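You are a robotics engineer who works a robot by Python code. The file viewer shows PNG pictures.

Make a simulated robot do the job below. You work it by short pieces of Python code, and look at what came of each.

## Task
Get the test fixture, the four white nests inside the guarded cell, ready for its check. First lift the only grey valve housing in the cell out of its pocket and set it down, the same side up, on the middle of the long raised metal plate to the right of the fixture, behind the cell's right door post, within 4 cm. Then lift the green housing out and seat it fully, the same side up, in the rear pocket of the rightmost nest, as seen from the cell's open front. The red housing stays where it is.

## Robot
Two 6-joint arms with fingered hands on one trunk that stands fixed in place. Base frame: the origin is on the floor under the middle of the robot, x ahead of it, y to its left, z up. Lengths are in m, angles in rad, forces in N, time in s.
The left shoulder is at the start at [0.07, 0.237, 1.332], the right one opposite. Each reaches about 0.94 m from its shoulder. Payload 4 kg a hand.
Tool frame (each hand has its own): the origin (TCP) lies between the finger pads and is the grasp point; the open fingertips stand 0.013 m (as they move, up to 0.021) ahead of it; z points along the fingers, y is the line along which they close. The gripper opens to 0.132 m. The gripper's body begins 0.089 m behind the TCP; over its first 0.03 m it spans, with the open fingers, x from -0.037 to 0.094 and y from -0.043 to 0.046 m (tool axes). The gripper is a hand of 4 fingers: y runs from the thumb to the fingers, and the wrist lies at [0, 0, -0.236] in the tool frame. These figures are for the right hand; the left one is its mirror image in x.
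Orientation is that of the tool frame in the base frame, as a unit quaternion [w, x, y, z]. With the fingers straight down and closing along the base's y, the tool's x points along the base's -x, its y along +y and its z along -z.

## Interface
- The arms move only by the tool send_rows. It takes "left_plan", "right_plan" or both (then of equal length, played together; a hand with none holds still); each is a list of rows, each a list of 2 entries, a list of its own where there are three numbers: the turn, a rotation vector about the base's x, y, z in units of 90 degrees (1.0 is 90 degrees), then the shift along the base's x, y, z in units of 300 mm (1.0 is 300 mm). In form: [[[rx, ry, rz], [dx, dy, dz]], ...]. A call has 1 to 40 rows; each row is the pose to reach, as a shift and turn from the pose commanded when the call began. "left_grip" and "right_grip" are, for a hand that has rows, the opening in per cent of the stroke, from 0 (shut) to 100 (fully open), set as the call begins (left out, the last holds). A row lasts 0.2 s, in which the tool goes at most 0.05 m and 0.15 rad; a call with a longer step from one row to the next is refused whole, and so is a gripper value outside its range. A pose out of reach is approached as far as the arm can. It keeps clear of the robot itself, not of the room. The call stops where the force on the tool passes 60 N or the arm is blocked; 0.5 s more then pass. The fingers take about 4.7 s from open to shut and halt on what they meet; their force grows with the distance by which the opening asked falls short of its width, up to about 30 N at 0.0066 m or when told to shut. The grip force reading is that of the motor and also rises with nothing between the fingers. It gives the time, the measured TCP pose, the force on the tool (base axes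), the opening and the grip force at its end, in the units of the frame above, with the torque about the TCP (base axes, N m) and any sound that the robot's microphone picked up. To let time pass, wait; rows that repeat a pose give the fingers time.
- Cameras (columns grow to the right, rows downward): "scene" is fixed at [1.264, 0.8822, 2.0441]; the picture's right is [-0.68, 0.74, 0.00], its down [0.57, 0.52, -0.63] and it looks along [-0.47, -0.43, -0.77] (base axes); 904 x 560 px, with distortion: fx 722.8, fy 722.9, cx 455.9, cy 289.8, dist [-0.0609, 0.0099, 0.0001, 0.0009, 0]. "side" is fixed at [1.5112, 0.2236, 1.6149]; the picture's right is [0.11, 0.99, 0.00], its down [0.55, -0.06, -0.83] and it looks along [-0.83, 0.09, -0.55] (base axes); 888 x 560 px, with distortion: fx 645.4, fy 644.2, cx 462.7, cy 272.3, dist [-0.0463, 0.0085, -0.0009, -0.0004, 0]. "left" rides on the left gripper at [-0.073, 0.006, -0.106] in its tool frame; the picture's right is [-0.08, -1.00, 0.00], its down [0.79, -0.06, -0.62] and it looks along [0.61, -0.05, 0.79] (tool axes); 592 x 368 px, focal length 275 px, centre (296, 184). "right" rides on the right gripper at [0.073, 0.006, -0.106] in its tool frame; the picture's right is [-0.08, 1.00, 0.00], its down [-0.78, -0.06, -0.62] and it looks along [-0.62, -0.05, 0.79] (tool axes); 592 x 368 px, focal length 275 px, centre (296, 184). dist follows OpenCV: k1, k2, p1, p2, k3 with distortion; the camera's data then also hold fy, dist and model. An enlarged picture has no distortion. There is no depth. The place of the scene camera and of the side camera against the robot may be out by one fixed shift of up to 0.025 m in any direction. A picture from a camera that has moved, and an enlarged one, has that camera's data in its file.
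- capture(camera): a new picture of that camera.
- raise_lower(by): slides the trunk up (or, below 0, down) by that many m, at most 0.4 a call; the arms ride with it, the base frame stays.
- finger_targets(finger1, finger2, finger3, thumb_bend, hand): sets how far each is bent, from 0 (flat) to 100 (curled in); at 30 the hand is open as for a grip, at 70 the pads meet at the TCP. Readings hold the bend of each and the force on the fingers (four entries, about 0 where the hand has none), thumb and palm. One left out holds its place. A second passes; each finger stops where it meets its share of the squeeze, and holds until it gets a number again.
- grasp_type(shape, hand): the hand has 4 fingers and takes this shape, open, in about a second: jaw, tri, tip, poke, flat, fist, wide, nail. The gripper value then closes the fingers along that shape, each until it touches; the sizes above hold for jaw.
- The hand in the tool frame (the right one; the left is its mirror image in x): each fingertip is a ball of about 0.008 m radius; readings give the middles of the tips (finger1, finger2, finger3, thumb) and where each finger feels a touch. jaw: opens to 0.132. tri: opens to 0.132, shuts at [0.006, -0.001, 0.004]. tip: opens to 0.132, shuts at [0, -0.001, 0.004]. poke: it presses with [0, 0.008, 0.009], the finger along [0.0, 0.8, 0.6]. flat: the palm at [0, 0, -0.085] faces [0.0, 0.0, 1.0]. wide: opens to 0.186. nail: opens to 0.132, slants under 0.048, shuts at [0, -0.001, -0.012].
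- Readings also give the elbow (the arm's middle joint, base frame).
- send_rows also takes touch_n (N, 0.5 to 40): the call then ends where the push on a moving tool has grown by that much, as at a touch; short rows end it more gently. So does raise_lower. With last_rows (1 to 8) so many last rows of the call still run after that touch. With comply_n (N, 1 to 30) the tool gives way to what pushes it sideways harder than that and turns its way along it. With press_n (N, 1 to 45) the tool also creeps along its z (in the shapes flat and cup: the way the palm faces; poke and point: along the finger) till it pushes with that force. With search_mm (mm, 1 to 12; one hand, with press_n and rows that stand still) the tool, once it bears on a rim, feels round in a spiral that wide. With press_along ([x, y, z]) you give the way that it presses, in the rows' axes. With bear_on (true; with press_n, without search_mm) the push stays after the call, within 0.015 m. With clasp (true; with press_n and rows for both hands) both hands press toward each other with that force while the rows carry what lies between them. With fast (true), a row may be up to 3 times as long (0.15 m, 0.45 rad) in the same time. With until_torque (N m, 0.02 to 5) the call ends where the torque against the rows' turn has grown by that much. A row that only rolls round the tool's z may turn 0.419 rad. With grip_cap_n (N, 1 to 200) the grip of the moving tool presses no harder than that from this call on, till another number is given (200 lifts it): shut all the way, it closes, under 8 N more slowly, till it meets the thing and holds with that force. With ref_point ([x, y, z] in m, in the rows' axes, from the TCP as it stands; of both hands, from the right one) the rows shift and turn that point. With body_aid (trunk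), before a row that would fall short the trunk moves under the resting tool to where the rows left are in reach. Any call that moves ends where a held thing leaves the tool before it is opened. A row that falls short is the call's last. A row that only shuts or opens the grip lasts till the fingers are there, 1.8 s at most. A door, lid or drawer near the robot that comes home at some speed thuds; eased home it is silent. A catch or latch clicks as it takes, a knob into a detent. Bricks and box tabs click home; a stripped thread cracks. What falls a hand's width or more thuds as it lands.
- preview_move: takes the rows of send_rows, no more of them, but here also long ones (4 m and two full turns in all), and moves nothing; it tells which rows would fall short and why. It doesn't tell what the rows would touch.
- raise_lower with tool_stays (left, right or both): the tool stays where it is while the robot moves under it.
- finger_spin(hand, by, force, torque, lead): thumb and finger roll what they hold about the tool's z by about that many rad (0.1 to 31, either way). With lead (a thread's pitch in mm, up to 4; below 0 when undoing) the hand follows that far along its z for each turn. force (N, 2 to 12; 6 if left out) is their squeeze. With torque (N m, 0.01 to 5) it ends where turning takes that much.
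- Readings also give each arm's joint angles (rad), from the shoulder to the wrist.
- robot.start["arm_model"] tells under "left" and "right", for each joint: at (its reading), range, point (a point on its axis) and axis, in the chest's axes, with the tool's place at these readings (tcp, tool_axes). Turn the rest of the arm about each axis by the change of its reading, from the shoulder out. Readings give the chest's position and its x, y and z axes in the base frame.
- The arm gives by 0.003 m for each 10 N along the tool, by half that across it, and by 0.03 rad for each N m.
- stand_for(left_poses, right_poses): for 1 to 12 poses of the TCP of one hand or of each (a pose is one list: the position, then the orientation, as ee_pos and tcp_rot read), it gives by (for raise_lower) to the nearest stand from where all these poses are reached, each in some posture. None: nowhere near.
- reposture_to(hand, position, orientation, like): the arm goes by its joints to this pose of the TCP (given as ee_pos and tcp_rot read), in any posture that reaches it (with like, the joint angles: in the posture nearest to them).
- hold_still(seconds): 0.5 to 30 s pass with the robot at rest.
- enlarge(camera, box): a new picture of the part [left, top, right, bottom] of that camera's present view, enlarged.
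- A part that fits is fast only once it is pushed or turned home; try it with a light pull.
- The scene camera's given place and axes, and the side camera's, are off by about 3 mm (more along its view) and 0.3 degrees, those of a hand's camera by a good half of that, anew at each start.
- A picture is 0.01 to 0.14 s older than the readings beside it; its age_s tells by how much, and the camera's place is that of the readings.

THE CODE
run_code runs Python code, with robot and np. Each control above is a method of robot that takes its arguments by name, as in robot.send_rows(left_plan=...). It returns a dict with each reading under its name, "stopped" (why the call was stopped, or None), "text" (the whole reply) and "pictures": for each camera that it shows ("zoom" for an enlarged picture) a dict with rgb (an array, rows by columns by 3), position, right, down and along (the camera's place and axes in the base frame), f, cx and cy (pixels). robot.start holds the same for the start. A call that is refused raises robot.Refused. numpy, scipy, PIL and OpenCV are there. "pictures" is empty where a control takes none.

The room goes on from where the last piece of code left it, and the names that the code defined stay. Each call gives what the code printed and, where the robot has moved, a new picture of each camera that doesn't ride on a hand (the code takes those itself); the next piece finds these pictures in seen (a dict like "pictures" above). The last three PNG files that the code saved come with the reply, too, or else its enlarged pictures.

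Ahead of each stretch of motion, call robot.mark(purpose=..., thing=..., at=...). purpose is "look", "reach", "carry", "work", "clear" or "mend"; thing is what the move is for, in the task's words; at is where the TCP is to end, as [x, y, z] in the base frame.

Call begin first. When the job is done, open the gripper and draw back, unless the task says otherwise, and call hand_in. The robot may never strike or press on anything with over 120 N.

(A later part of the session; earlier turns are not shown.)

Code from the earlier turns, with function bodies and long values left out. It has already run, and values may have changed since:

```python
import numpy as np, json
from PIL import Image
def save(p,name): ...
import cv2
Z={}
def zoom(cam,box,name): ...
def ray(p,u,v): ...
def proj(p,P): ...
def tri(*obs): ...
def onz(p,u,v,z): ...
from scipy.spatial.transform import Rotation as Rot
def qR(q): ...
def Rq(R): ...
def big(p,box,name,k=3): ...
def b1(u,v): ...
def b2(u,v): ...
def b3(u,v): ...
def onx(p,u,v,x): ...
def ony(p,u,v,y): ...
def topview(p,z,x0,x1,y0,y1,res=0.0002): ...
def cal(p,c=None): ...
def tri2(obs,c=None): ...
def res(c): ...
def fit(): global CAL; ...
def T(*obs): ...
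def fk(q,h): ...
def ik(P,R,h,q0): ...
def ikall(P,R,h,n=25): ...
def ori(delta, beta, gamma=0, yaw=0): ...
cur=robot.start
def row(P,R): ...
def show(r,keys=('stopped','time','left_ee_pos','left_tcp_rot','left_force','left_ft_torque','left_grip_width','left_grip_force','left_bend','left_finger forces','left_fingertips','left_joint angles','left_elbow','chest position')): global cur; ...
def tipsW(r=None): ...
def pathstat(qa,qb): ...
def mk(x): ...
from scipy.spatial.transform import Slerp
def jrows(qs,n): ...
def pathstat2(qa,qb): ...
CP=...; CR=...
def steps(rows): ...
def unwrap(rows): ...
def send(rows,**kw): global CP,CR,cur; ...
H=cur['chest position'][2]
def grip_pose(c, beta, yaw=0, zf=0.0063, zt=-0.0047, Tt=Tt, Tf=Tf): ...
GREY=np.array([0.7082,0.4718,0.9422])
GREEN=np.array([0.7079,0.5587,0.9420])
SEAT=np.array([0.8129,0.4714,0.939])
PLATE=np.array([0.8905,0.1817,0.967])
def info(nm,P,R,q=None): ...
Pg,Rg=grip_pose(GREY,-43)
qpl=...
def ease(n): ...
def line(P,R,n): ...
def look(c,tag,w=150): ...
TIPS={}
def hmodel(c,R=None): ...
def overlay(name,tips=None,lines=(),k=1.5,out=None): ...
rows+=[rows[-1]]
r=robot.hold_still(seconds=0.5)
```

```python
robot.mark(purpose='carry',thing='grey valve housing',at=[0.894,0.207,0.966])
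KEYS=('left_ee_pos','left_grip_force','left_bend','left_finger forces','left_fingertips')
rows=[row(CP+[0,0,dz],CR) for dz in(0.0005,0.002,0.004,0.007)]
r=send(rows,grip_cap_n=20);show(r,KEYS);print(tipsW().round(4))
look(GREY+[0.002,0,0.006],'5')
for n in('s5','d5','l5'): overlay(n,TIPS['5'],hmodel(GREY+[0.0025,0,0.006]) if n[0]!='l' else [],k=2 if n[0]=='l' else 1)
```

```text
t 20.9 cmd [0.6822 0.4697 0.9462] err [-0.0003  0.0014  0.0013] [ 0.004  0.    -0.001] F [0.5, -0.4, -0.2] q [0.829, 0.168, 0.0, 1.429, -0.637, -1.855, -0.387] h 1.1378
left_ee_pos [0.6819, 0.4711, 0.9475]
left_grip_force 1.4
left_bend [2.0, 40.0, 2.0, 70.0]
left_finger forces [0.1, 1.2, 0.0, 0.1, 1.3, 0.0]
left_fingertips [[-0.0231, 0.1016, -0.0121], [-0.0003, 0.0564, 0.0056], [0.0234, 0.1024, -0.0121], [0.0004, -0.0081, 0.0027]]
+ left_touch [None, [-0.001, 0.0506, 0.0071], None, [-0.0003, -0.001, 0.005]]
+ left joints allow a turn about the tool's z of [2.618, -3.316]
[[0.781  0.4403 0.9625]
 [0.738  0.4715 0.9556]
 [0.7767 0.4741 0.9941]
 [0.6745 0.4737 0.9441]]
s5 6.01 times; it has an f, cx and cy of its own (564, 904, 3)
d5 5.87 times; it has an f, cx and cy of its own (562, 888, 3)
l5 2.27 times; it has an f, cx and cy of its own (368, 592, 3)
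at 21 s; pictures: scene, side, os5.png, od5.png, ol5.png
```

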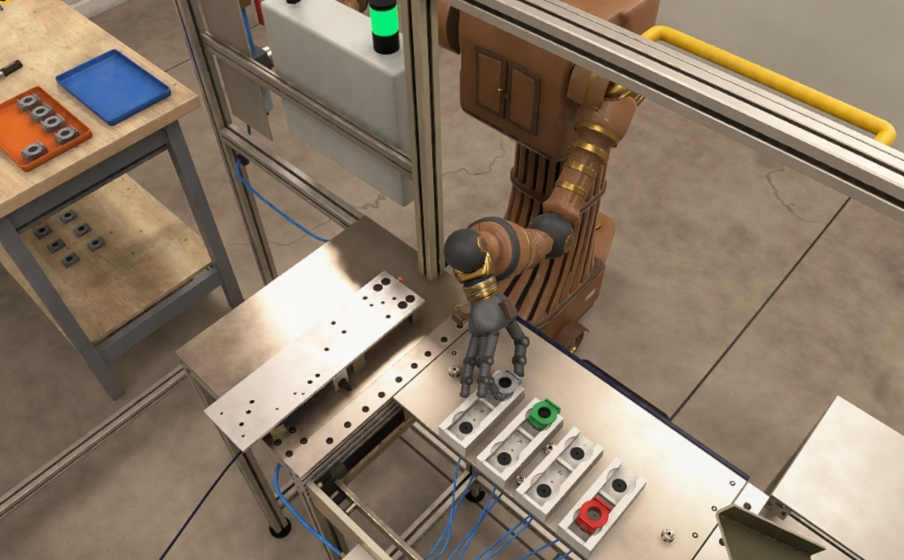

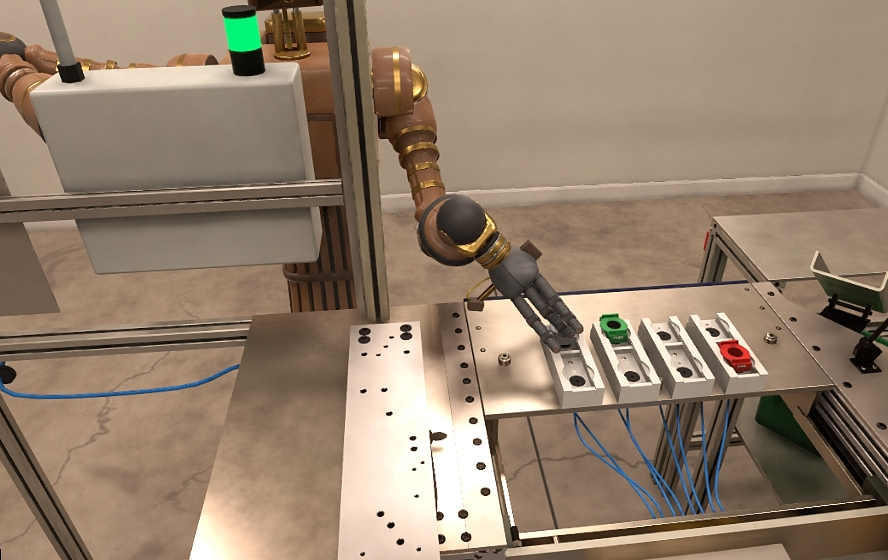

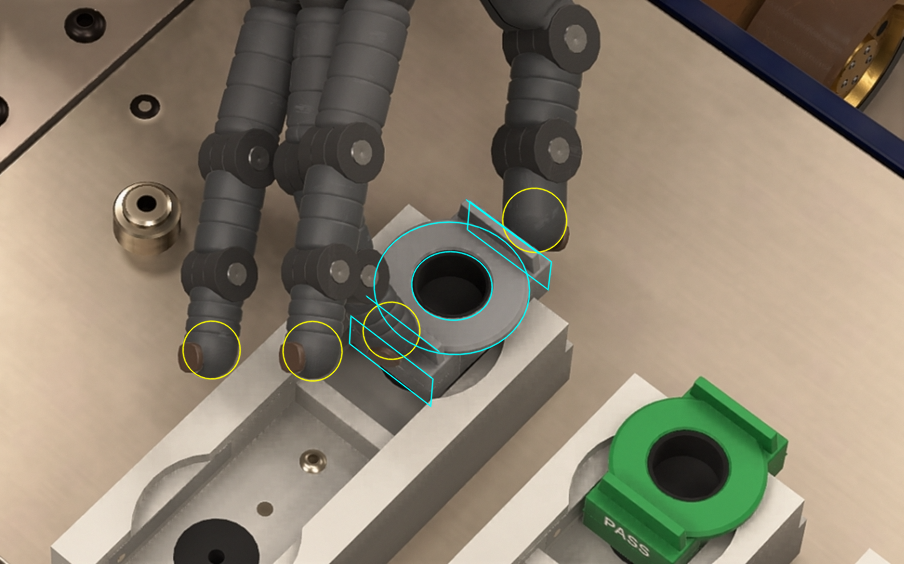

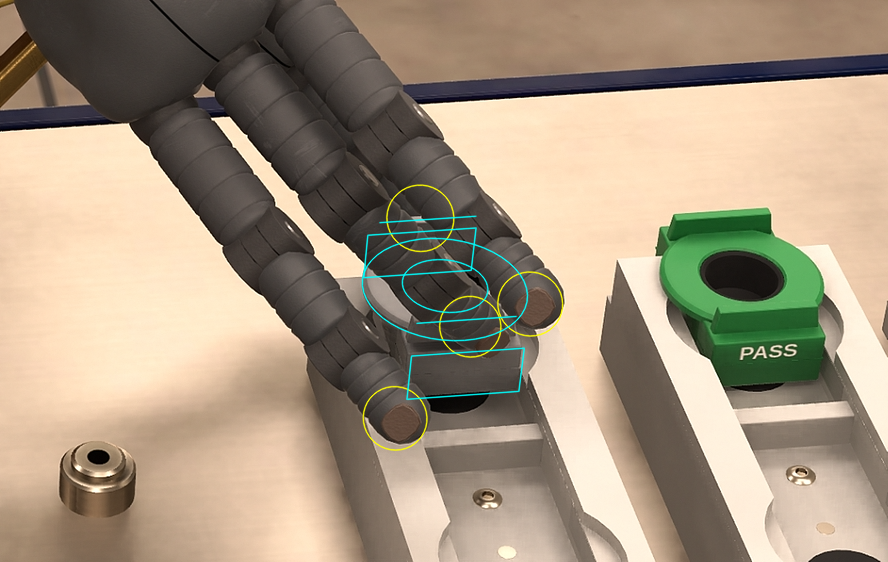

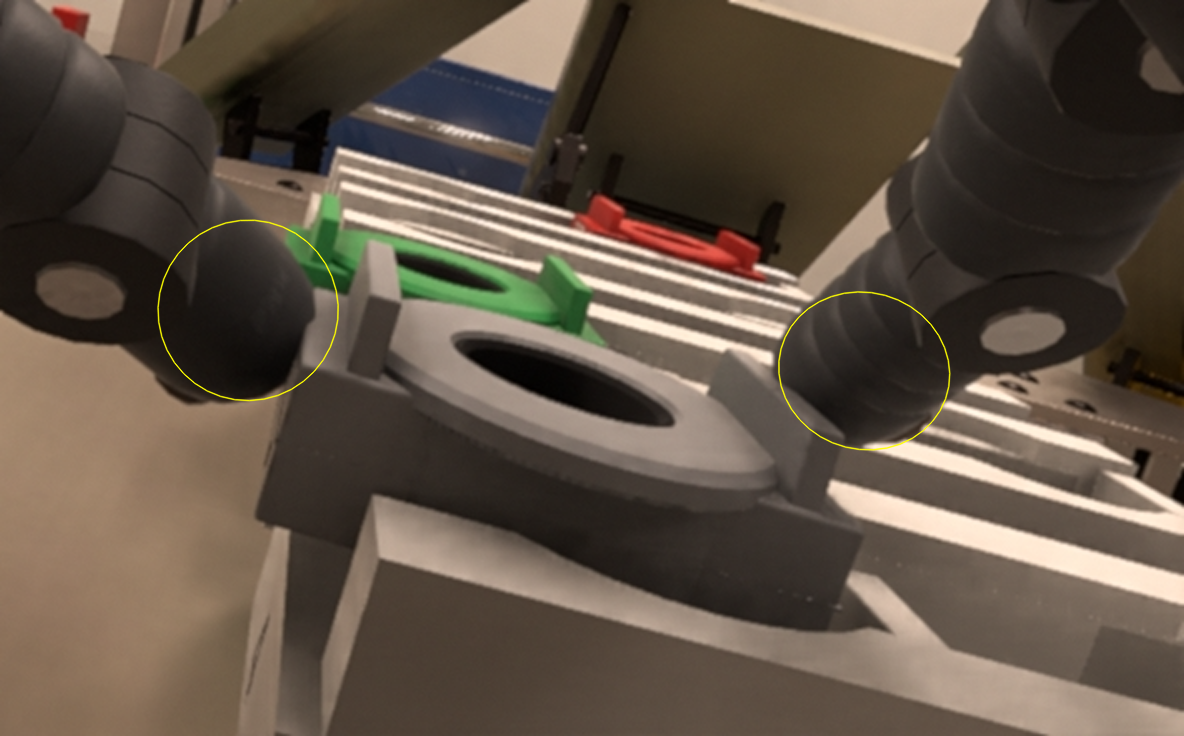

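```python
BOX=[100,45,360,207]
def hz(tag): return zoom('left',BOX,'h'+tag)
hz('5')
r=send(line(CP+[0,0,0.028],CR,6));show(r,KEYS)
hz('6')
Image.fromarray(np.vstack([cv2.resize(Z[k]['rgb'][::-1,::-1],None,fx=1.6,fy=1.6) for k in('h5','h6')])).save('cmp.png')
```

```text
h5 2.27 times; it has an f, cx and cy of its own (368, 592, 3)
t 23.2 cmd [0.6822 0.4697 0.9742] err [-0.0004  0.0006  0.0003] [-0.003 -0.003  0.001] F [0.1, 0.3, 0.3] q [0.876, 0.168, 0.0, 1.431, -0.642, -1.888, -0.417] h 1.1378
left_ee_pos [0.6818, 0.4703, 0.9745]
left_grip_force 1.0
left_bend [2.0, 40.0, 2.0, 70.0]
left_finger forces [0.0, 1.3, 0.0, 0.1, 1.4, 0.0]
left_fingertips [[-0.0231, 0.1016, -0.0121], [-0.0003, 0.0564, 0.0056], [0.0234, 0.1024, -0.0121], [0.0004, -0.0081, 0.0027]]
+ left_touch [None, [-0.0012, 0.05, 0.0068], None, [-0.0012, -0.0005, 0.0049]]
+ left joints allow a turn about the tool's z of [2.443, -3.316]
h6 2.27 times; it has an f, cx and cy of its own (368, 592, 3)
at 23 s; pictures: scene, side, h5.png, h6.png, cmp.png
```

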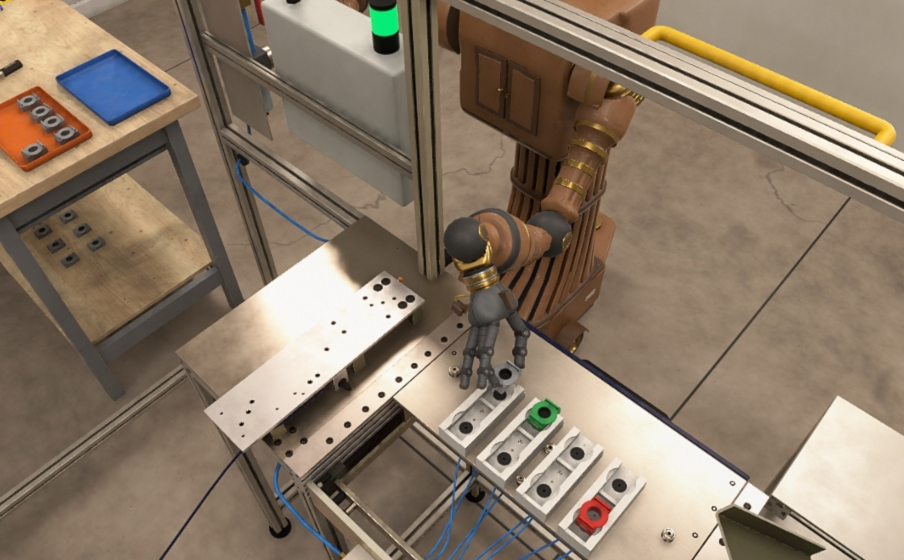

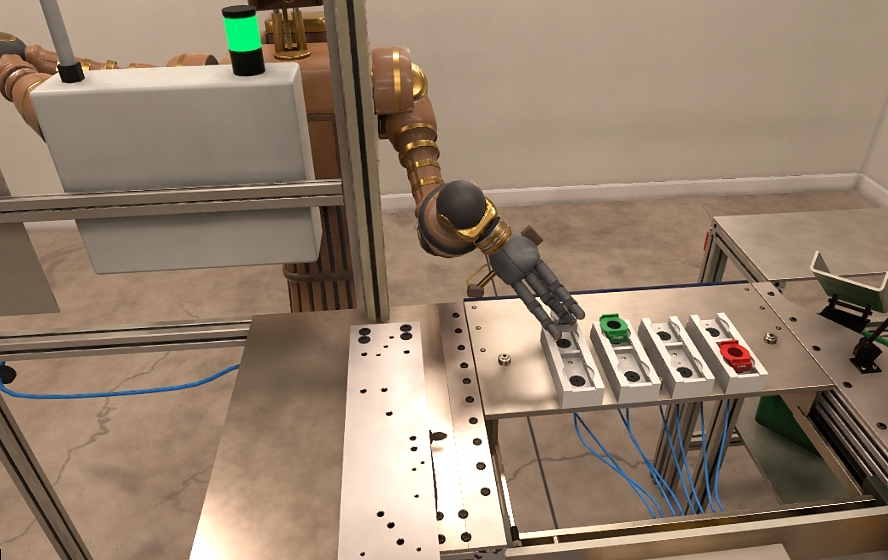

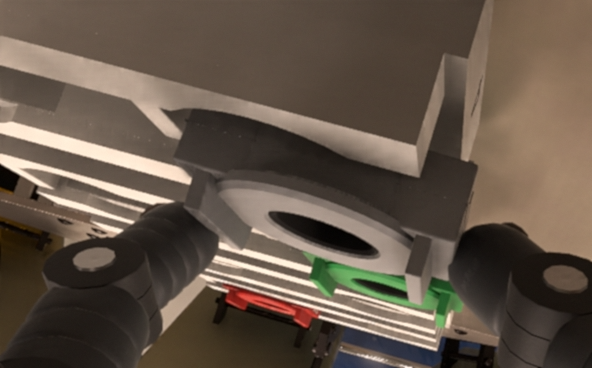

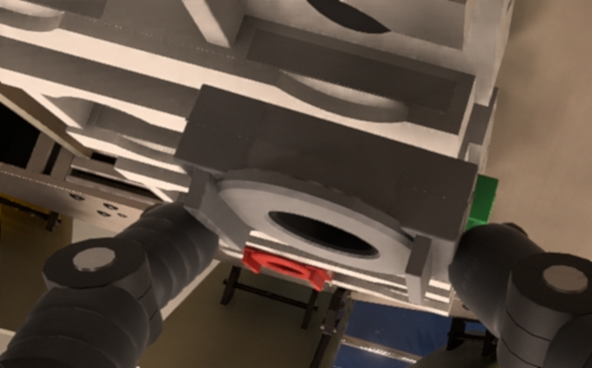

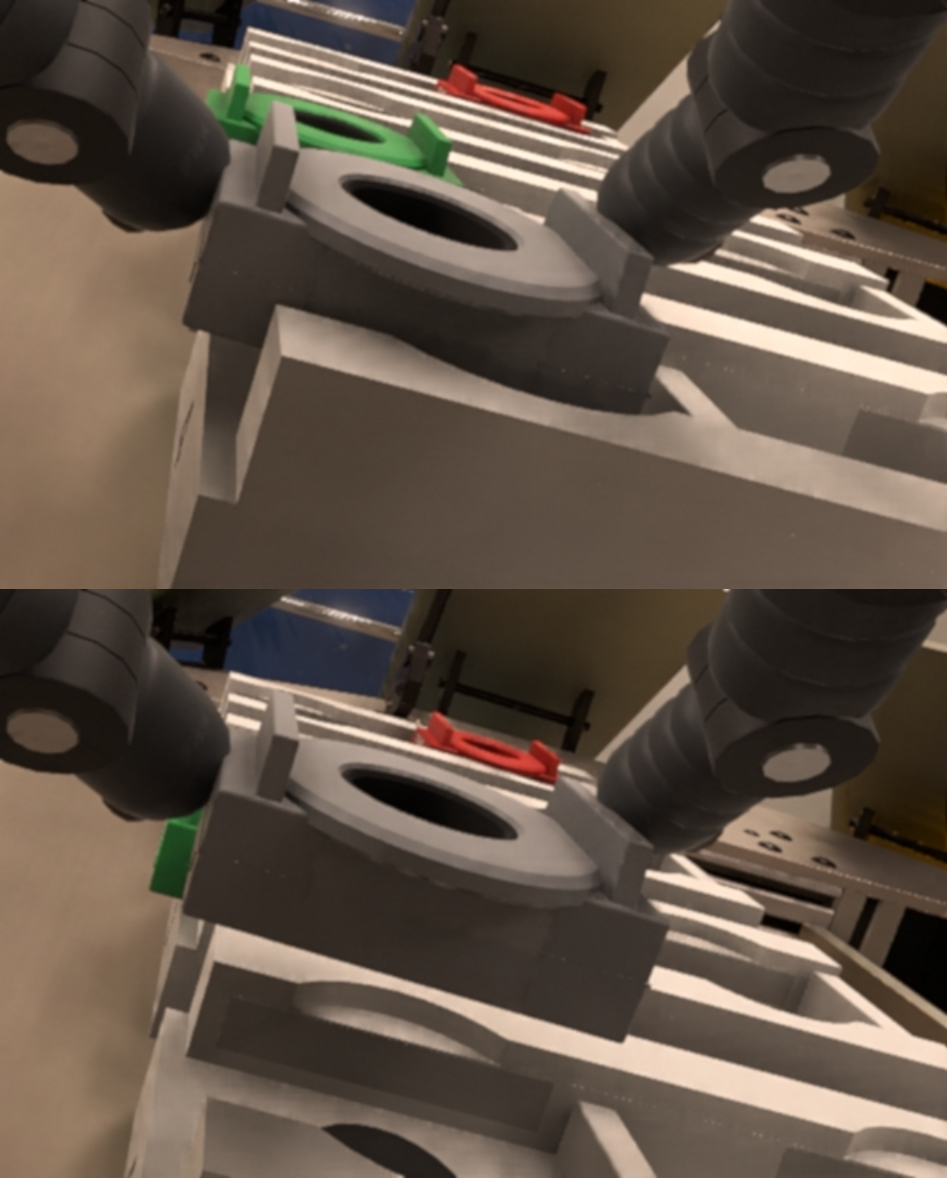

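```python
Rgrip=qR([-0.181,0.643,0.663,0.34]);cT=Rgrip.inv().apply(np.array([0.7100,0.4718,0.9422])-[0.6806,0.4712,0.9408])
YAW=-104
Rpl=Rot.from_euler('z',YAW,degrees=True)*Rg;Ppl=PLATE-Rpl.apply(cT)
qpl=info('plate',Ppl,Rpl,qpl)
W0=CP+CR.apply([0,0,-0.236]);W1=Ppl+[0,0,0.012]+Rpl.apply([0,0,-0.236])
rows=[];q=np.array(cur['left_joint angles'])
t_=np.linspace(0,1,25)[1:]
for t in 0.2*t_+0.8*(3*t_**2-2*t_**3):
    R=Rot.from_euler('z',YAW*t,degrees=True)*Rg;W=W0+(W1-W0)*t+[0,0,0.022*np.sin(np.pi*min(t,1))**0.7 if t<0.9999 else 0]
    P=W+R.apply([0,0,0.236]);rows.append(row(P,R))
    q,e=ik(P,R,H,q);print((P+R.apply(cT)).round(3),q.round(2),round(e,4))
print(steps(rows));pv=robot.preview_move(left_plan=rows+[row(Ppl-[0,0,0.003],Rpl)])['text'];print(pv)
if pv.startswith('every'):
    r=send(rows);show(r,KEYS)
    c=np.array(r['left_ee_pos'])+qR(r['left_tcp_rot']).apply(cT);print(c)
    look(c,'7');hz('7')
    for n in('s7','d7'): overlay(n,TIPS['7'],hmodel(c,Rot.from_euler('z',YAW,degrees=True)),k=1)
    Image.fromarray(cv2.resize(Z['h7']['rgb'][::-1,::-1],None,fx=1.6,fy=1.6)).save('cmp.png')
```

```text
plate [0.897  0.2104 0.9656] wrist [0.752 0.294 1.133] d 0.6841 y@post 0.279 [ 1.25  0.09  0.    0.64  0.47 -1.23 -1.86] 0.0 cam [0.769 0.249 0.991] f1 [0.843 0.122 0.981]
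[0.717 0.468 0.978] [ 0.88  0.16  0.    1.42 -0.63 -1.88 -0.43] 0.0
[0.725 0.465 0.98 ] [ 0.89  0.16  0.    1.41 -0.62 -1.86 -0.45] 0.0
[0.735 0.46  0.983] [ 0.9   0.16  0.    1.4  -0.6  -1.83 -0.48] 0.0
[0.748 0.454 0.985] [ 0.92  0.16  0.    1.38 -0.57 -1.79 -0.51] 0.0
[0.763 0.446 0.988] [ 0.93  0.15  0.    1.35 -0.53 -1.75 -0.55] 0.0
[0.779 0.436 0.99 ] [ 0.95  0.15  0.    1.33 -0.49 -1.71 -0.6 ] 0.0
[0.795 0.424 0.992] [ 0.97  0.14  0.    1.3  -0.45 -1.66 -0.65] 0.0
[0.811 0.411 0.995] [ 0.99  0.14  0.    1.27 -0.4  -1.61 -0.71] 0.0
[0.827 0.395 0.996] [ 1.01  0.13  0.    1.23 -0.34 -1.56 -0.77] 0.0
[0.842 0.378 0.998] [ 1.03  0.13  0.    1.2  -0.28 -1.52 -0.84] 0.0
[0.856 0.36  0.999] [ 1.05  0.13  0.    1.16 -0.22 -1.47 -0.92] 0.0
[0.868 0.341 0.999] [ 1.07  0.12  0.    1.11 -0.15 -1.43 -1.  ] 0.0
[0.878 0.322 0.999] [ 1.09  0.12  0.    1.07 -0.08 -1.39 -1.08] 0.0
[0.886 0.302 0.999] [ 1.11  0.11  0.    1.03 -0.02 -1.35 -1.17] 0.0
[0.892 0.283 0.998] [ 1.13  0.11  0.    0.98  0.05 -1.33 -1.26] 0.0
[0.895 0.265 0.996] [ 1.15  0.11  0.    0.94  0.12 -1.3  -1.35] 0.0
[0.898 0.248 0.994] [ 1.17  0.1   0.    0.89  0.19 -1.29 -1.44] 0.0
[0.898 0.233 0.992] [ 1.19  0.1   0.    0.84  0.25 -1.27 -1.52] 0.0
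[0.898 0.219 0.99 ] [ 1.21  0.1   0.    0.8   0.3  -1.26 -1.6 ] 0.0
[0.897 0.208 0.988] [ 1.22  0.09  0.    0.76  0.35 -1.26 -1.67] 0.0
[0.895 0.198 0.986] [ 1.24  0.09  0.    0.72  0.39 -1.25 -1.74] 0.0
[0.893 0.19  0.983] [ 1.25  0.09  0.    0.68  0.42 -1.25 -1.79] 0.0
[0.892 0.185 0.981] [ 1.26  0.09  0.    0.66  0.45 -1.25 -1.83] 0.0
[0.89  0.182 0.979] [ 1.27  0.09  0.    0.64  0.46 -1.25 -1.85] 0.0
(np.float64(0.0223), np.float64(0.106), np.float64(1.82))
every row is in reach
left fingertips at the last pose, as now bent (base frame): [[0.842, 0.122, 0.978], [0.883, 0.156, 0.971], [0.876, 0.118, 1.009], [0.9, 0.217, 0.959]]
t 28.2 cmd [0.897  0.2104 0.9776] err [-0.0009 -0.0005  0.0005] [ 0.002 -0.     0.   ] F [0.2, -0.2, -1.0] q [1.265, 0.087, 0.0, 0.649, 0.459, -1.255, -1.85] h 1.1378
left_ee_pos [0.8961, 0.2099, 0.9781]
left_grip_force 1.7
left_bend [2.0, 40.0, 2.0, 70.0]
left_finger forces [0.0, 1.3, 0.0, 0.0, 1.3, 0.1]
left_fingertips [[-0.0231, 0.1016, -0.0121], [-0.0003, 0.0564, 0.0056], [0.0234, 0.1024, -0.0121], [0.0004, -0.0081, 0.0027]]
+ left_touch [None, [-0.0008, 0.0507, 0.0074], None, [-0.0015, -0.0001, 0.0052]]
+ left joints allow a turn about the tool's z of [1.047, -4.712]
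[0.88961808 0.18121432 0.97944033]
s7 5.96 times; it has an f, cx and cy of its own (564, 904, 3)
d7 5.84 times; it has an f, cx and cy of its own (562, 888, 3)
l7 2.27 times; it has an f, cx and cy of its own (368, 592, 3)
h7 2.27 times; it has an f, cx and cy of its own (368, 592, 3)
at 28 s; pictures: scene, side, os7.png, od7.png, cmp.png
```

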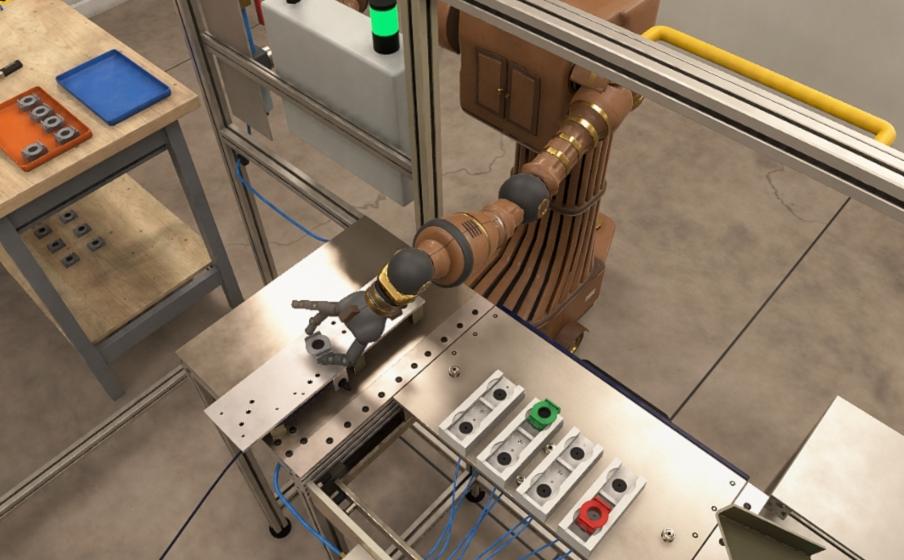

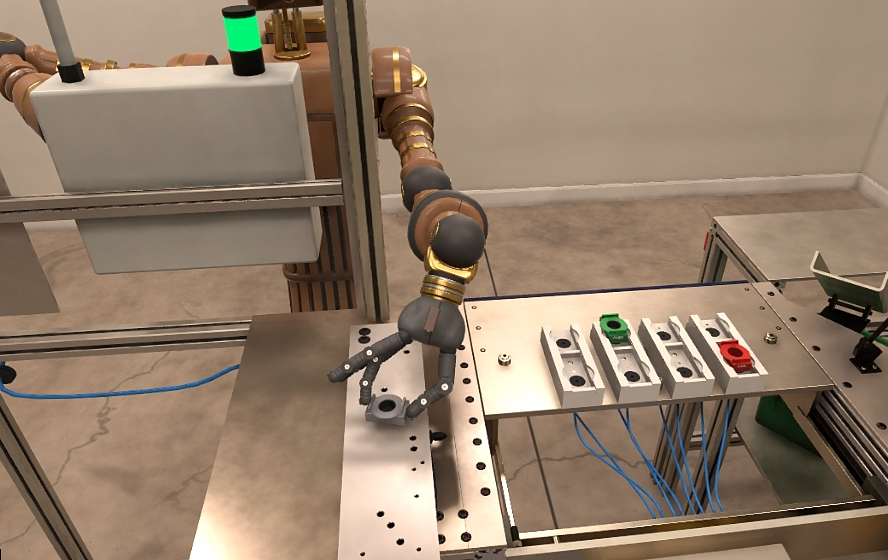

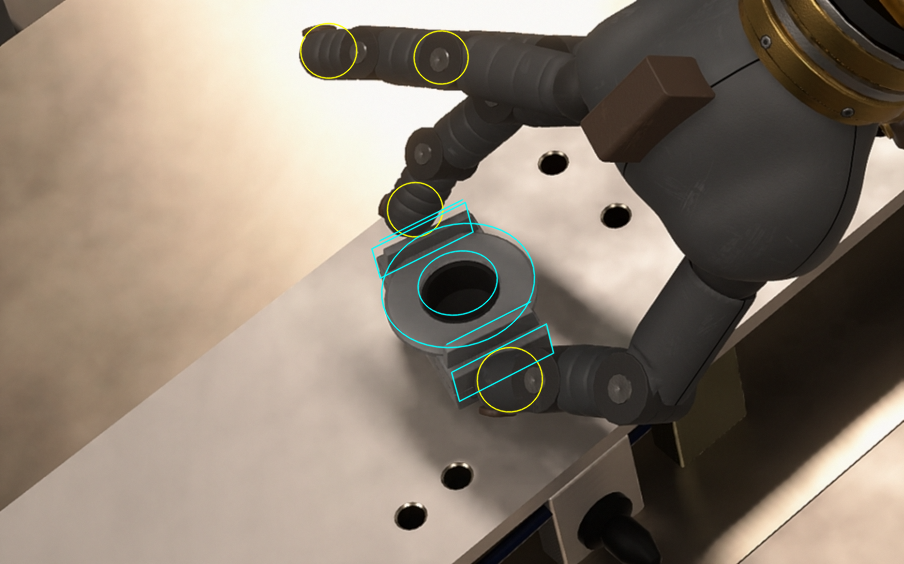

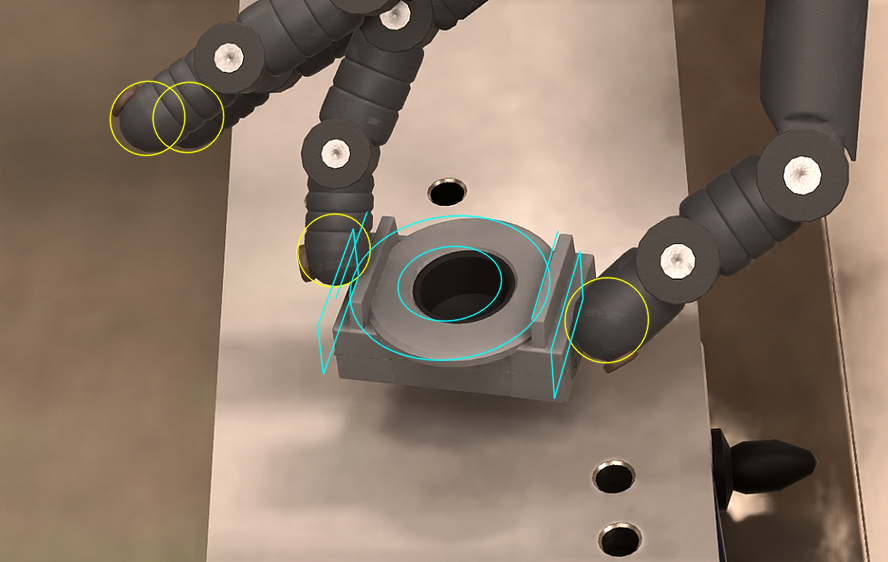

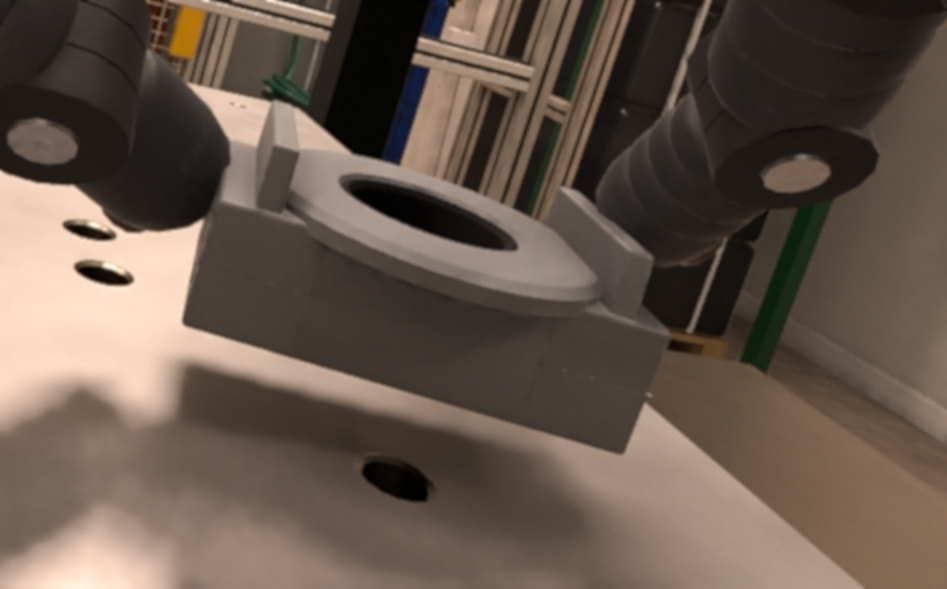

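```python
cm,e=T((Z['s7'],459,292),(Z['d7'],463.5,287));print(cm,e)
print(T((Z['s7'],457,475),(Z['d7'],614,477)),T((Z['s7'],411,515),(Z['d7'],620,540)))
dz=cm[2]-0.967;print(dz)
assert 0.009<dz<0.015
rows=[row(CP+[0,0,-(dz+0.0003)*t],CR) for t in(0.25,0.5,0.7,0.85,0.95,1,1)]
r=send(rows,touch_n=2.5);show(r,KEYS)
look(cm-[0,0,dz],'8');hz('8')
for n in('s8','d8'): overlay(n,None,hmodel(cm-[0,0,dz],Rot.from_euler('z',YAW,degrees=True)),k=1)
Image.fromarray(cv2.resize(Z['h8']['rgb'][::-1,::-1],None,fx=1.6,fy=1.6)).save('cmp.png')
```

```text
[0.8917 0.1845 0.9798] 0.0
(array([0.9252, 0.216 , 0.9504]), 0.0003) (array([0.9434, 0.2166, 0.9502]), 0.0002)
0.012800000000000034
t 29.8 cmd [0.897  0.2104 0.9645] err [-0.0006  0.0006  0.001 ] [ 0.     0.002 -0.001] F [-0.5, 0.0, 1.7] q [1.244, 0.089, 0.0, 0.653, 0.464, -1.239, -1.857] h 1.1379
left_ee_pos [0.8964, 0.211, 0.9655]
left_grip_force 1.3
left_bend [2.0, 40.0, 2.0, 70.0]
left_finger forces [0.1, 1.6, 0.0, 0.1, 1.6, 0.0]
left_fingertips [[-0.0231, 0.1016, -0.0121], [-0.0003, 0.0564, 0.0056], [0.0234, 0.1024, -0.0121], [0.0004, -0.0081, 0.0027]]
+ left_touch [None, [-0.001, 0.0515, 0.0069], None, [0.0, 0.0003, 0.0051]]
+ left joints allow a turn about the tool's z of [1.047, -4.712]
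s8 5.97 times; it has an f, cx and cy of its own (564, 904, 3)
d8 5.88 times; it has an f, cx and cy of its own (562, 888, 3)
l8 2.27 times; it has an f, cx and cy of its own (368, 592, 3)
h8 2.27 times; it has an f, cx and cy of its own (368, 592, 3)
at 30 s; pictures: scene, side, os8.png, od8.png, cmp.png
```

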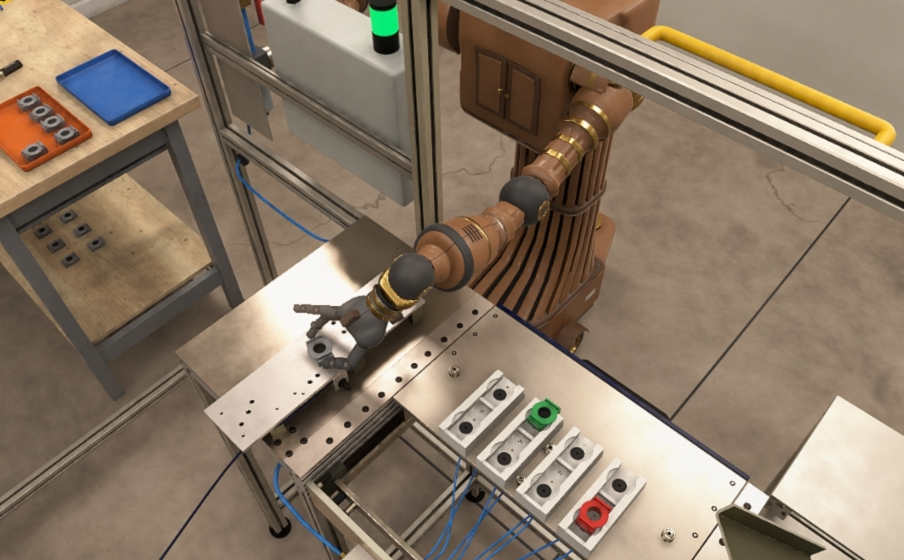

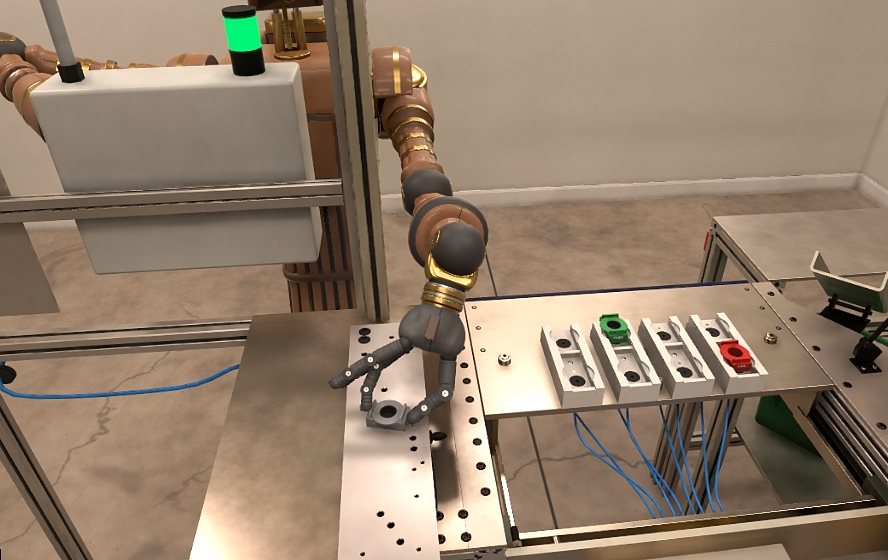

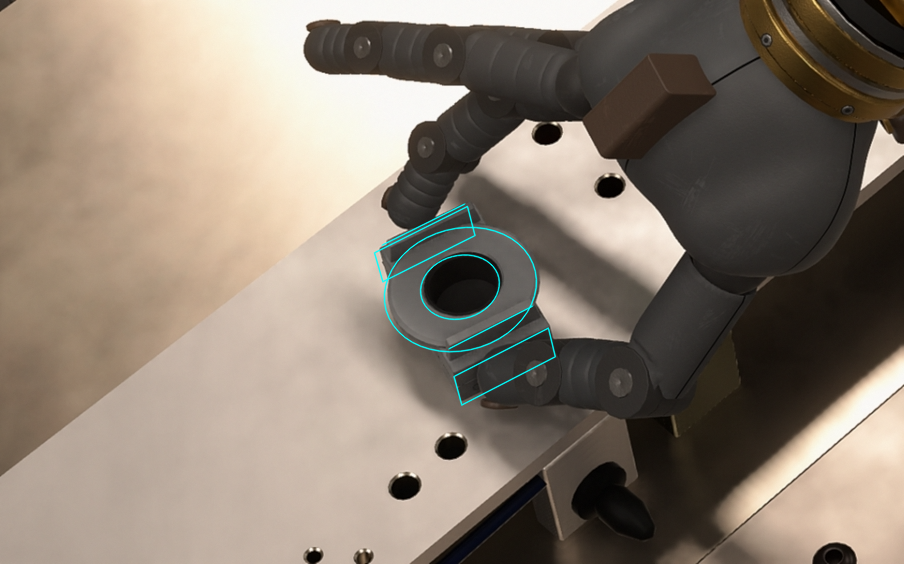

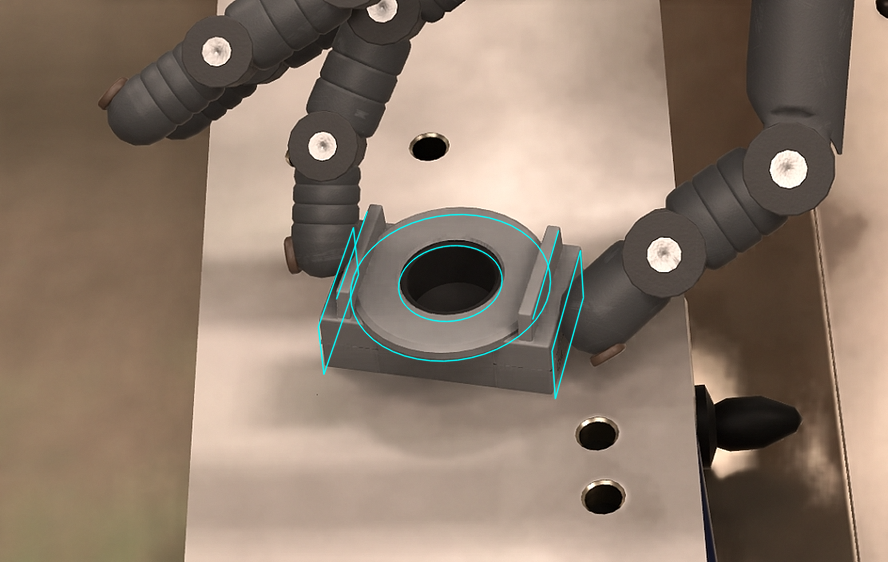

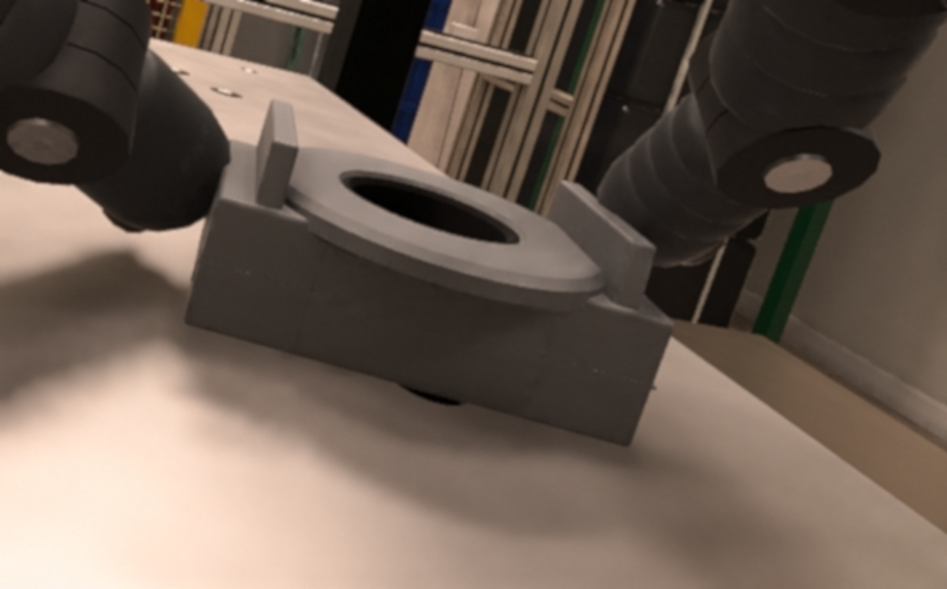

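```python
Tt=np.array([-0.0005,-0.0092,0.0027]);Tf=np.array([-0.0007,0.0585,0.0056])
BETA=-25
Pn,Rn=grip_pose(GREEN,BETA,zf=0.0062,zt=-0.0040,Tt=Tt,Tf=Tf)
qn=info('green',Pn,Rn);qn=info('green hover',Pn+[0,0,0.04],Rn)
Ps=Pn+SEAT-GREEN;info('seat',Ps,Rn)
def plan_back():
    rows=[row(CP+[0,0,dz],CR) for dz in(0.004,0.012,0.022,0.032)]
    W0=CP+[0,0,0.038]+CR.apply([0,0,-0.236]);W1=Pn+[0,0,0.032]+Rn.apply([0,0,-0.236])
    sl=Slerp([0,1],Rot.concatenate([CR,Rn]))
    for t in ease(18):
        t=min(t,1);R=sl(t);W=W0+(W1-W0)*t;P=W+R.apply([0,0,0.236])
        P[2]=(CP[2]+0.038)*(1-t)+(Pn[2]+0.032)*t+0.025*np.sin(np.pi*t)**0.6*(t<0.9999)
        rows.append(row(P,R))
    return rows
rows=plan_back();print(steps(rows));q=np.array(cur['left_joint angles']);ok=True
for a in rows:
    P=CP+np.array(a[1])*0.3;R=Rot.from_rotvec(np.array(a[0])*np.pi/2)*CR;q,e=ik(P,R,H,q);pts=fk(q,H)[2]
    print(P.round(3),'W',pts[5].round(3),'tipmin',(R.apply(cur['left_fingertips'])+P)[:,2].min().round(3),q.round(2));ok&=e<1e-4
pv=robot.preview_move(left_plan=rows)['text'];print(pv)
if ok and pv.startswith('every'):
    robot.mark(purpose='clear',thing='grey valve housing',at=[float(a) for a in CP+[0,0,0.032]])
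    r=robot.finger_targets(finger2=35,thumb_bend=67,hand='left');show(r,KEYS);hz('9')
```

```text
green [0.6804 0.558  0.9425] wrist [0.638 0.458 1.153] d 0.6095 y@post 0.441 [ 0.95  0.45  0.    1.22 -0.09 -1.89 -0.36] 0.0 cam [0.672 0.439 1.008] f1 [0.779 0.53  0.963]
green hover [0.6804 0.558  0.9825] wrist [0.638 0.458 1.193] d 0.6118 y@post 0.44 [ 1.03  0.45  0.    1.21 -0.12 -1.95 -0.39] 0.0 cam [0.672 0.439 1.048] f1 [0.779 0.53  1.003]
seat [0.7854 0.4707 0.9395] wrist [0.743 0.371 1.15 ] d 0.686 y@post 0.337 [ 1.28  0.21  0.    0.62 -0.33 -1.62 -0.23] 0.0 cam [0.777 0.352 1.005] f1 [0.884 0.443 0.96 ]
(np.float64(0.0307), np.float64(0.125), np.float64(1.81))
[0.897 0.21  0.969] W [0.752 0.294 1.136] tipmin 0.965 [ 1.25  0.09  0.    0.64  0.47 -1.24 -1.86]
[0.897 0.21  0.977] W [0.752 0.294 1.144] tipmin 0.973 [ 1.27  0.09  0.    0.64  0.46 -1.25 -1.85]
[0.897 0.21  0.987] W [0.752 0.294 1.154] tipmin 0.983 [ 1.28  0.09  0.    0.64  0.46 -1.26 -1.85]
[0.897 0.21  0.997] W [0.752 0.294 1.164] tipmin 0.993 [ 1.3   0.09  0.    0.63  0.46 -1.27 -1.84]
[0.896 0.223 1.008] W [0.749 0.3   1.176] tipmin 1.004 [ 1.3   0.1   0.    0.67  0.43 -1.29 -1.78]
[0.895 0.239 1.011] W [0.744 0.306 1.18 ] tipmin 1.007 [ 1.29  0.11  0.    0.71  0.39 -1.31 -1.7 ]
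[0.892 0.258 1.013] W [0.739 0.314 1.184] tipmin 1.009 [ 1.27  0.12  0.    0.75  0.35 -1.33 -1.62]
[0.887 0.28  1.015] W [0.732 0.323 1.188] tipmin 1.011 [ 1.25  0.14  0.    0.8   0.31 -1.35 -1.53]
[0.881 0.304 1.016] W [0.726 0.333 1.191] tipmin 1.012 [ 1.24  0.16  0.    0.84  0.26 -1.38 -1.43]
[0.873 0.33  1.016] W [0.718 0.343 1.195] tipmin 1.012 [ 1.22  0.18  0.    0.89  0.21 -1.41 -1.33]
[0.862 0.356 1.016] W [0.711 0.354 1.198] tipmin 1.012 [ 1.2   0.2   0.    0.93  0.17 -1.45 -1.23]
[0.849 0.383 1.015] W [0.703 0.365 1.2  ] tipmin 1.011 [ 1.18  0.22  0.    0.97  0.12 -1.49 -1.13]
[0.834 0.41  1.013] W [0.695 0.376 1.202] tipmin 1.009 [ 1.17  0.25  0.    1.01  0.07 -1.54 -1.03]
[0.817 0.435 1.011] W [0.687 0.388 1.203] tipmin 1.007 [ 1.15  0.27  0.    1.04  0.03 -1.59 -0.94]
[0.799 0.459 1.008] W [0.68  0.399 1.203] tipmin 1.004 [ 1.13  0.3   0.    1.07 -0.01 -1.64 -0.85]
[0.779 0.481 1.005] W [0.672 0.41  1.203] tipmin 1.001 [ 1.12  0.33  0.    1.1  -0.04 -1.69 -0.76]
[0.76  0.5   1.001] W [0.665 0.42  1.202] tipmin 0.997 [ 1.1   0.35  0.    1.13 -0.06 -1.74 -0.68]
[0.741 0.517 0.996] W [0.658 0.43  1.2  ] tipmin 0.992 [ 1.08  0.38  0.    1.15 -0.08 -1.79 -0.61]
[0.723 0.531 0.992] W [0.652 0.439 1.198] tipmin 0.988 [ 1.07  0.4   0.    1.17 -0.1  -1.84 -0.54]
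[0.706 0.542 0.987] W [0.647 0.446 1.194] tipmin 0.983 [ 1.05  0.42  0.    1.19 -0.11 -1.88 -0.48]
[0.692 0.551 0.982] W [0.642 0.453 1.191] tipmin 0.978 [ 1.03  0.44  0.    1.2  -0.12 -1.91 -0.43]
[0.68  0.558 0.974] W [0.638 0.458 1.185] tipmin 0.971 [ 1.01  0.45  0.    1.21 -0.12 -1.94 -0.39]
every row is in reach
left fingertips at the last pose, as now bent (base frame): [[0.779, 0.531, 0.995], [0.736, 0.56, 0.98], [0.776, 0.572, 1.014], [0.672, 0.56, 0.971]]
left_ee_pos [0.8948, 0.212, 0.9647]
left_grip_force 0.8
left_bend [2.0, 35.0, 2.0, 70.0]
left_finger forces [0.0, 0.0, 0.0, 0.0, 1.8, 0.0]
left_fingertips [[-0.0231, 0.1016, -0.0121], [0.0003, 0.0663, 0.0067], [0.0234, 0.1024, -0.0121], [0.0004, -0.0085, 0.0046]]
+ left_mean force [0.08, 0.2, 1.57]
+ left_touch [None, None, None, [-0.0064, -0.0106, 0.0159]]
+ right_mean force [0.0, -0.07, 0.21]
h9 2.27 times; it has an f, cx and cy of its own (368, 592, 3)
at 31 s; pictures: scene, side, h9.png
```

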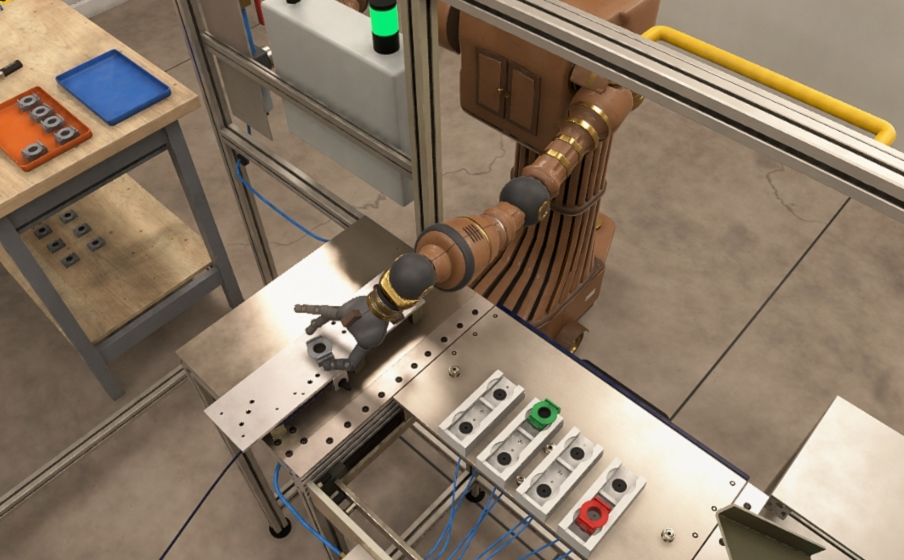

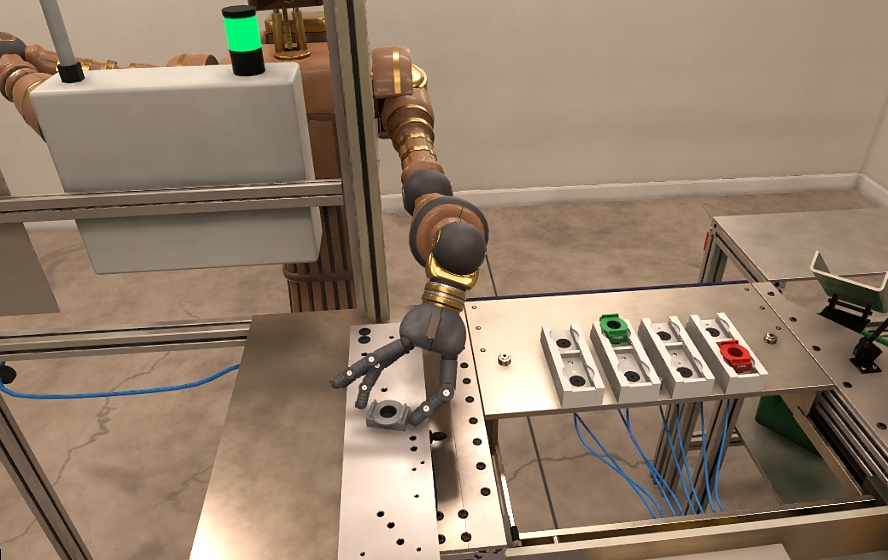

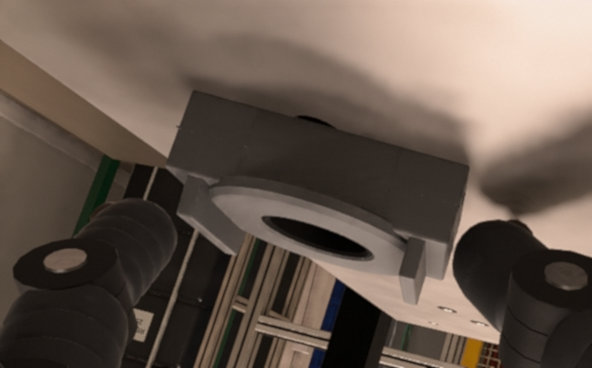

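```python
print(qR(cur['left_tcp_rot']).apply(cur['left_touch'][3])+cur['left_ee_pos'])
rows=plan_back()
for a in rows[:4]: a[1][1]+=0.0015/0.3
robot.mark(purpose='clear',thing='grey valve housing',at=[float(a) for a in CP+[0,0.0015,0.032]])
absr=[(CP+np.array(a[1])*0.3,Rot.from_rotvec(np.array(a[0])*np.pi/2)*CR) for a in rows]
r=send(rows[:4]);print(r['left_finger forces'],r['left_bend'])
if r['stopped'] is None and max(r['left_finger forces'])<0.5:
    robot.mark(purpose='reach',thing='green housing',at=[float(a) for a in Pn])
    r=send([row(*a) for a in absr[4:]]);show(r,KEYS);print(tipsW().round(4))
    look(GREEN+[0,0,0.015],'10')
    for n in('s10','d10','l10'): overlay(n,TIPS['10'],hmodel(GREEN) if n[0]!='l' else [],k=2 if n[0]=='l' else 1.2)
```

```text
[0.90285743 0.21677214 0.94685527]
t 32.3 cmd [0.897  0.2119 0.9965] err [-0.0022  0.0017 -0.0006] [0.002 0.002 0.   ] F [0.4, 0.1, 1.0] q [1.293, 0.093, 0.0, 0.648, 0.457, -1.281, -1.843] h 1.1378
[0.0, 0.1, 0.0, 0.0, 0.0, 0.1] [2.0, 35.0, 2.0, 67.0]
t 36.4 cmd [0.6804 0.558  0.9745] err [-0.0032 -0.0007 -0.0005] [-0.003  0.001  0.001] F [-0.1, -0.4, -0.3] q [1.005, 0.456, 0.0, 1.229, -0.11, -1.946, -0.386] h 1.1378
left_ee_pos [0.6772, 0.5573, 0.974]
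left_grip_force 0.1
left_bend [2.0, 35.0, 2.0, 67.0]
left_finger forces [0.1, 0.0, 0.0, 0.1, 0.1, 0.0]
left_fingertips [[-0.0231, 0.1016, -0.0121], [-0.0001, 0.0656, 0.0051], [0.0234, 0.1024, -0.0121], [0.0, -0.015, 0.0035]]
+ left joints allow a turn about the tool's z of [2.618, -3.316]
[[0.7763 0.5296 0.9941]
 [0.7425 0.5583 0.9817]
 [0.7742 0.5717 1.0136]
 [0.6631 0.559  0.9681]]
s10 5.99 times; it has an f, cx and cy of its own (564, 904, 3)
d10 5.86 times; it has an f, cx and cy of its own (562, 888, 3)
l10 2.27 times; it has an f, cx and cy of its own (368, 592, 3)
at 36 s; pictures: scene, side, os10.png, od10.png, ol10.png
```

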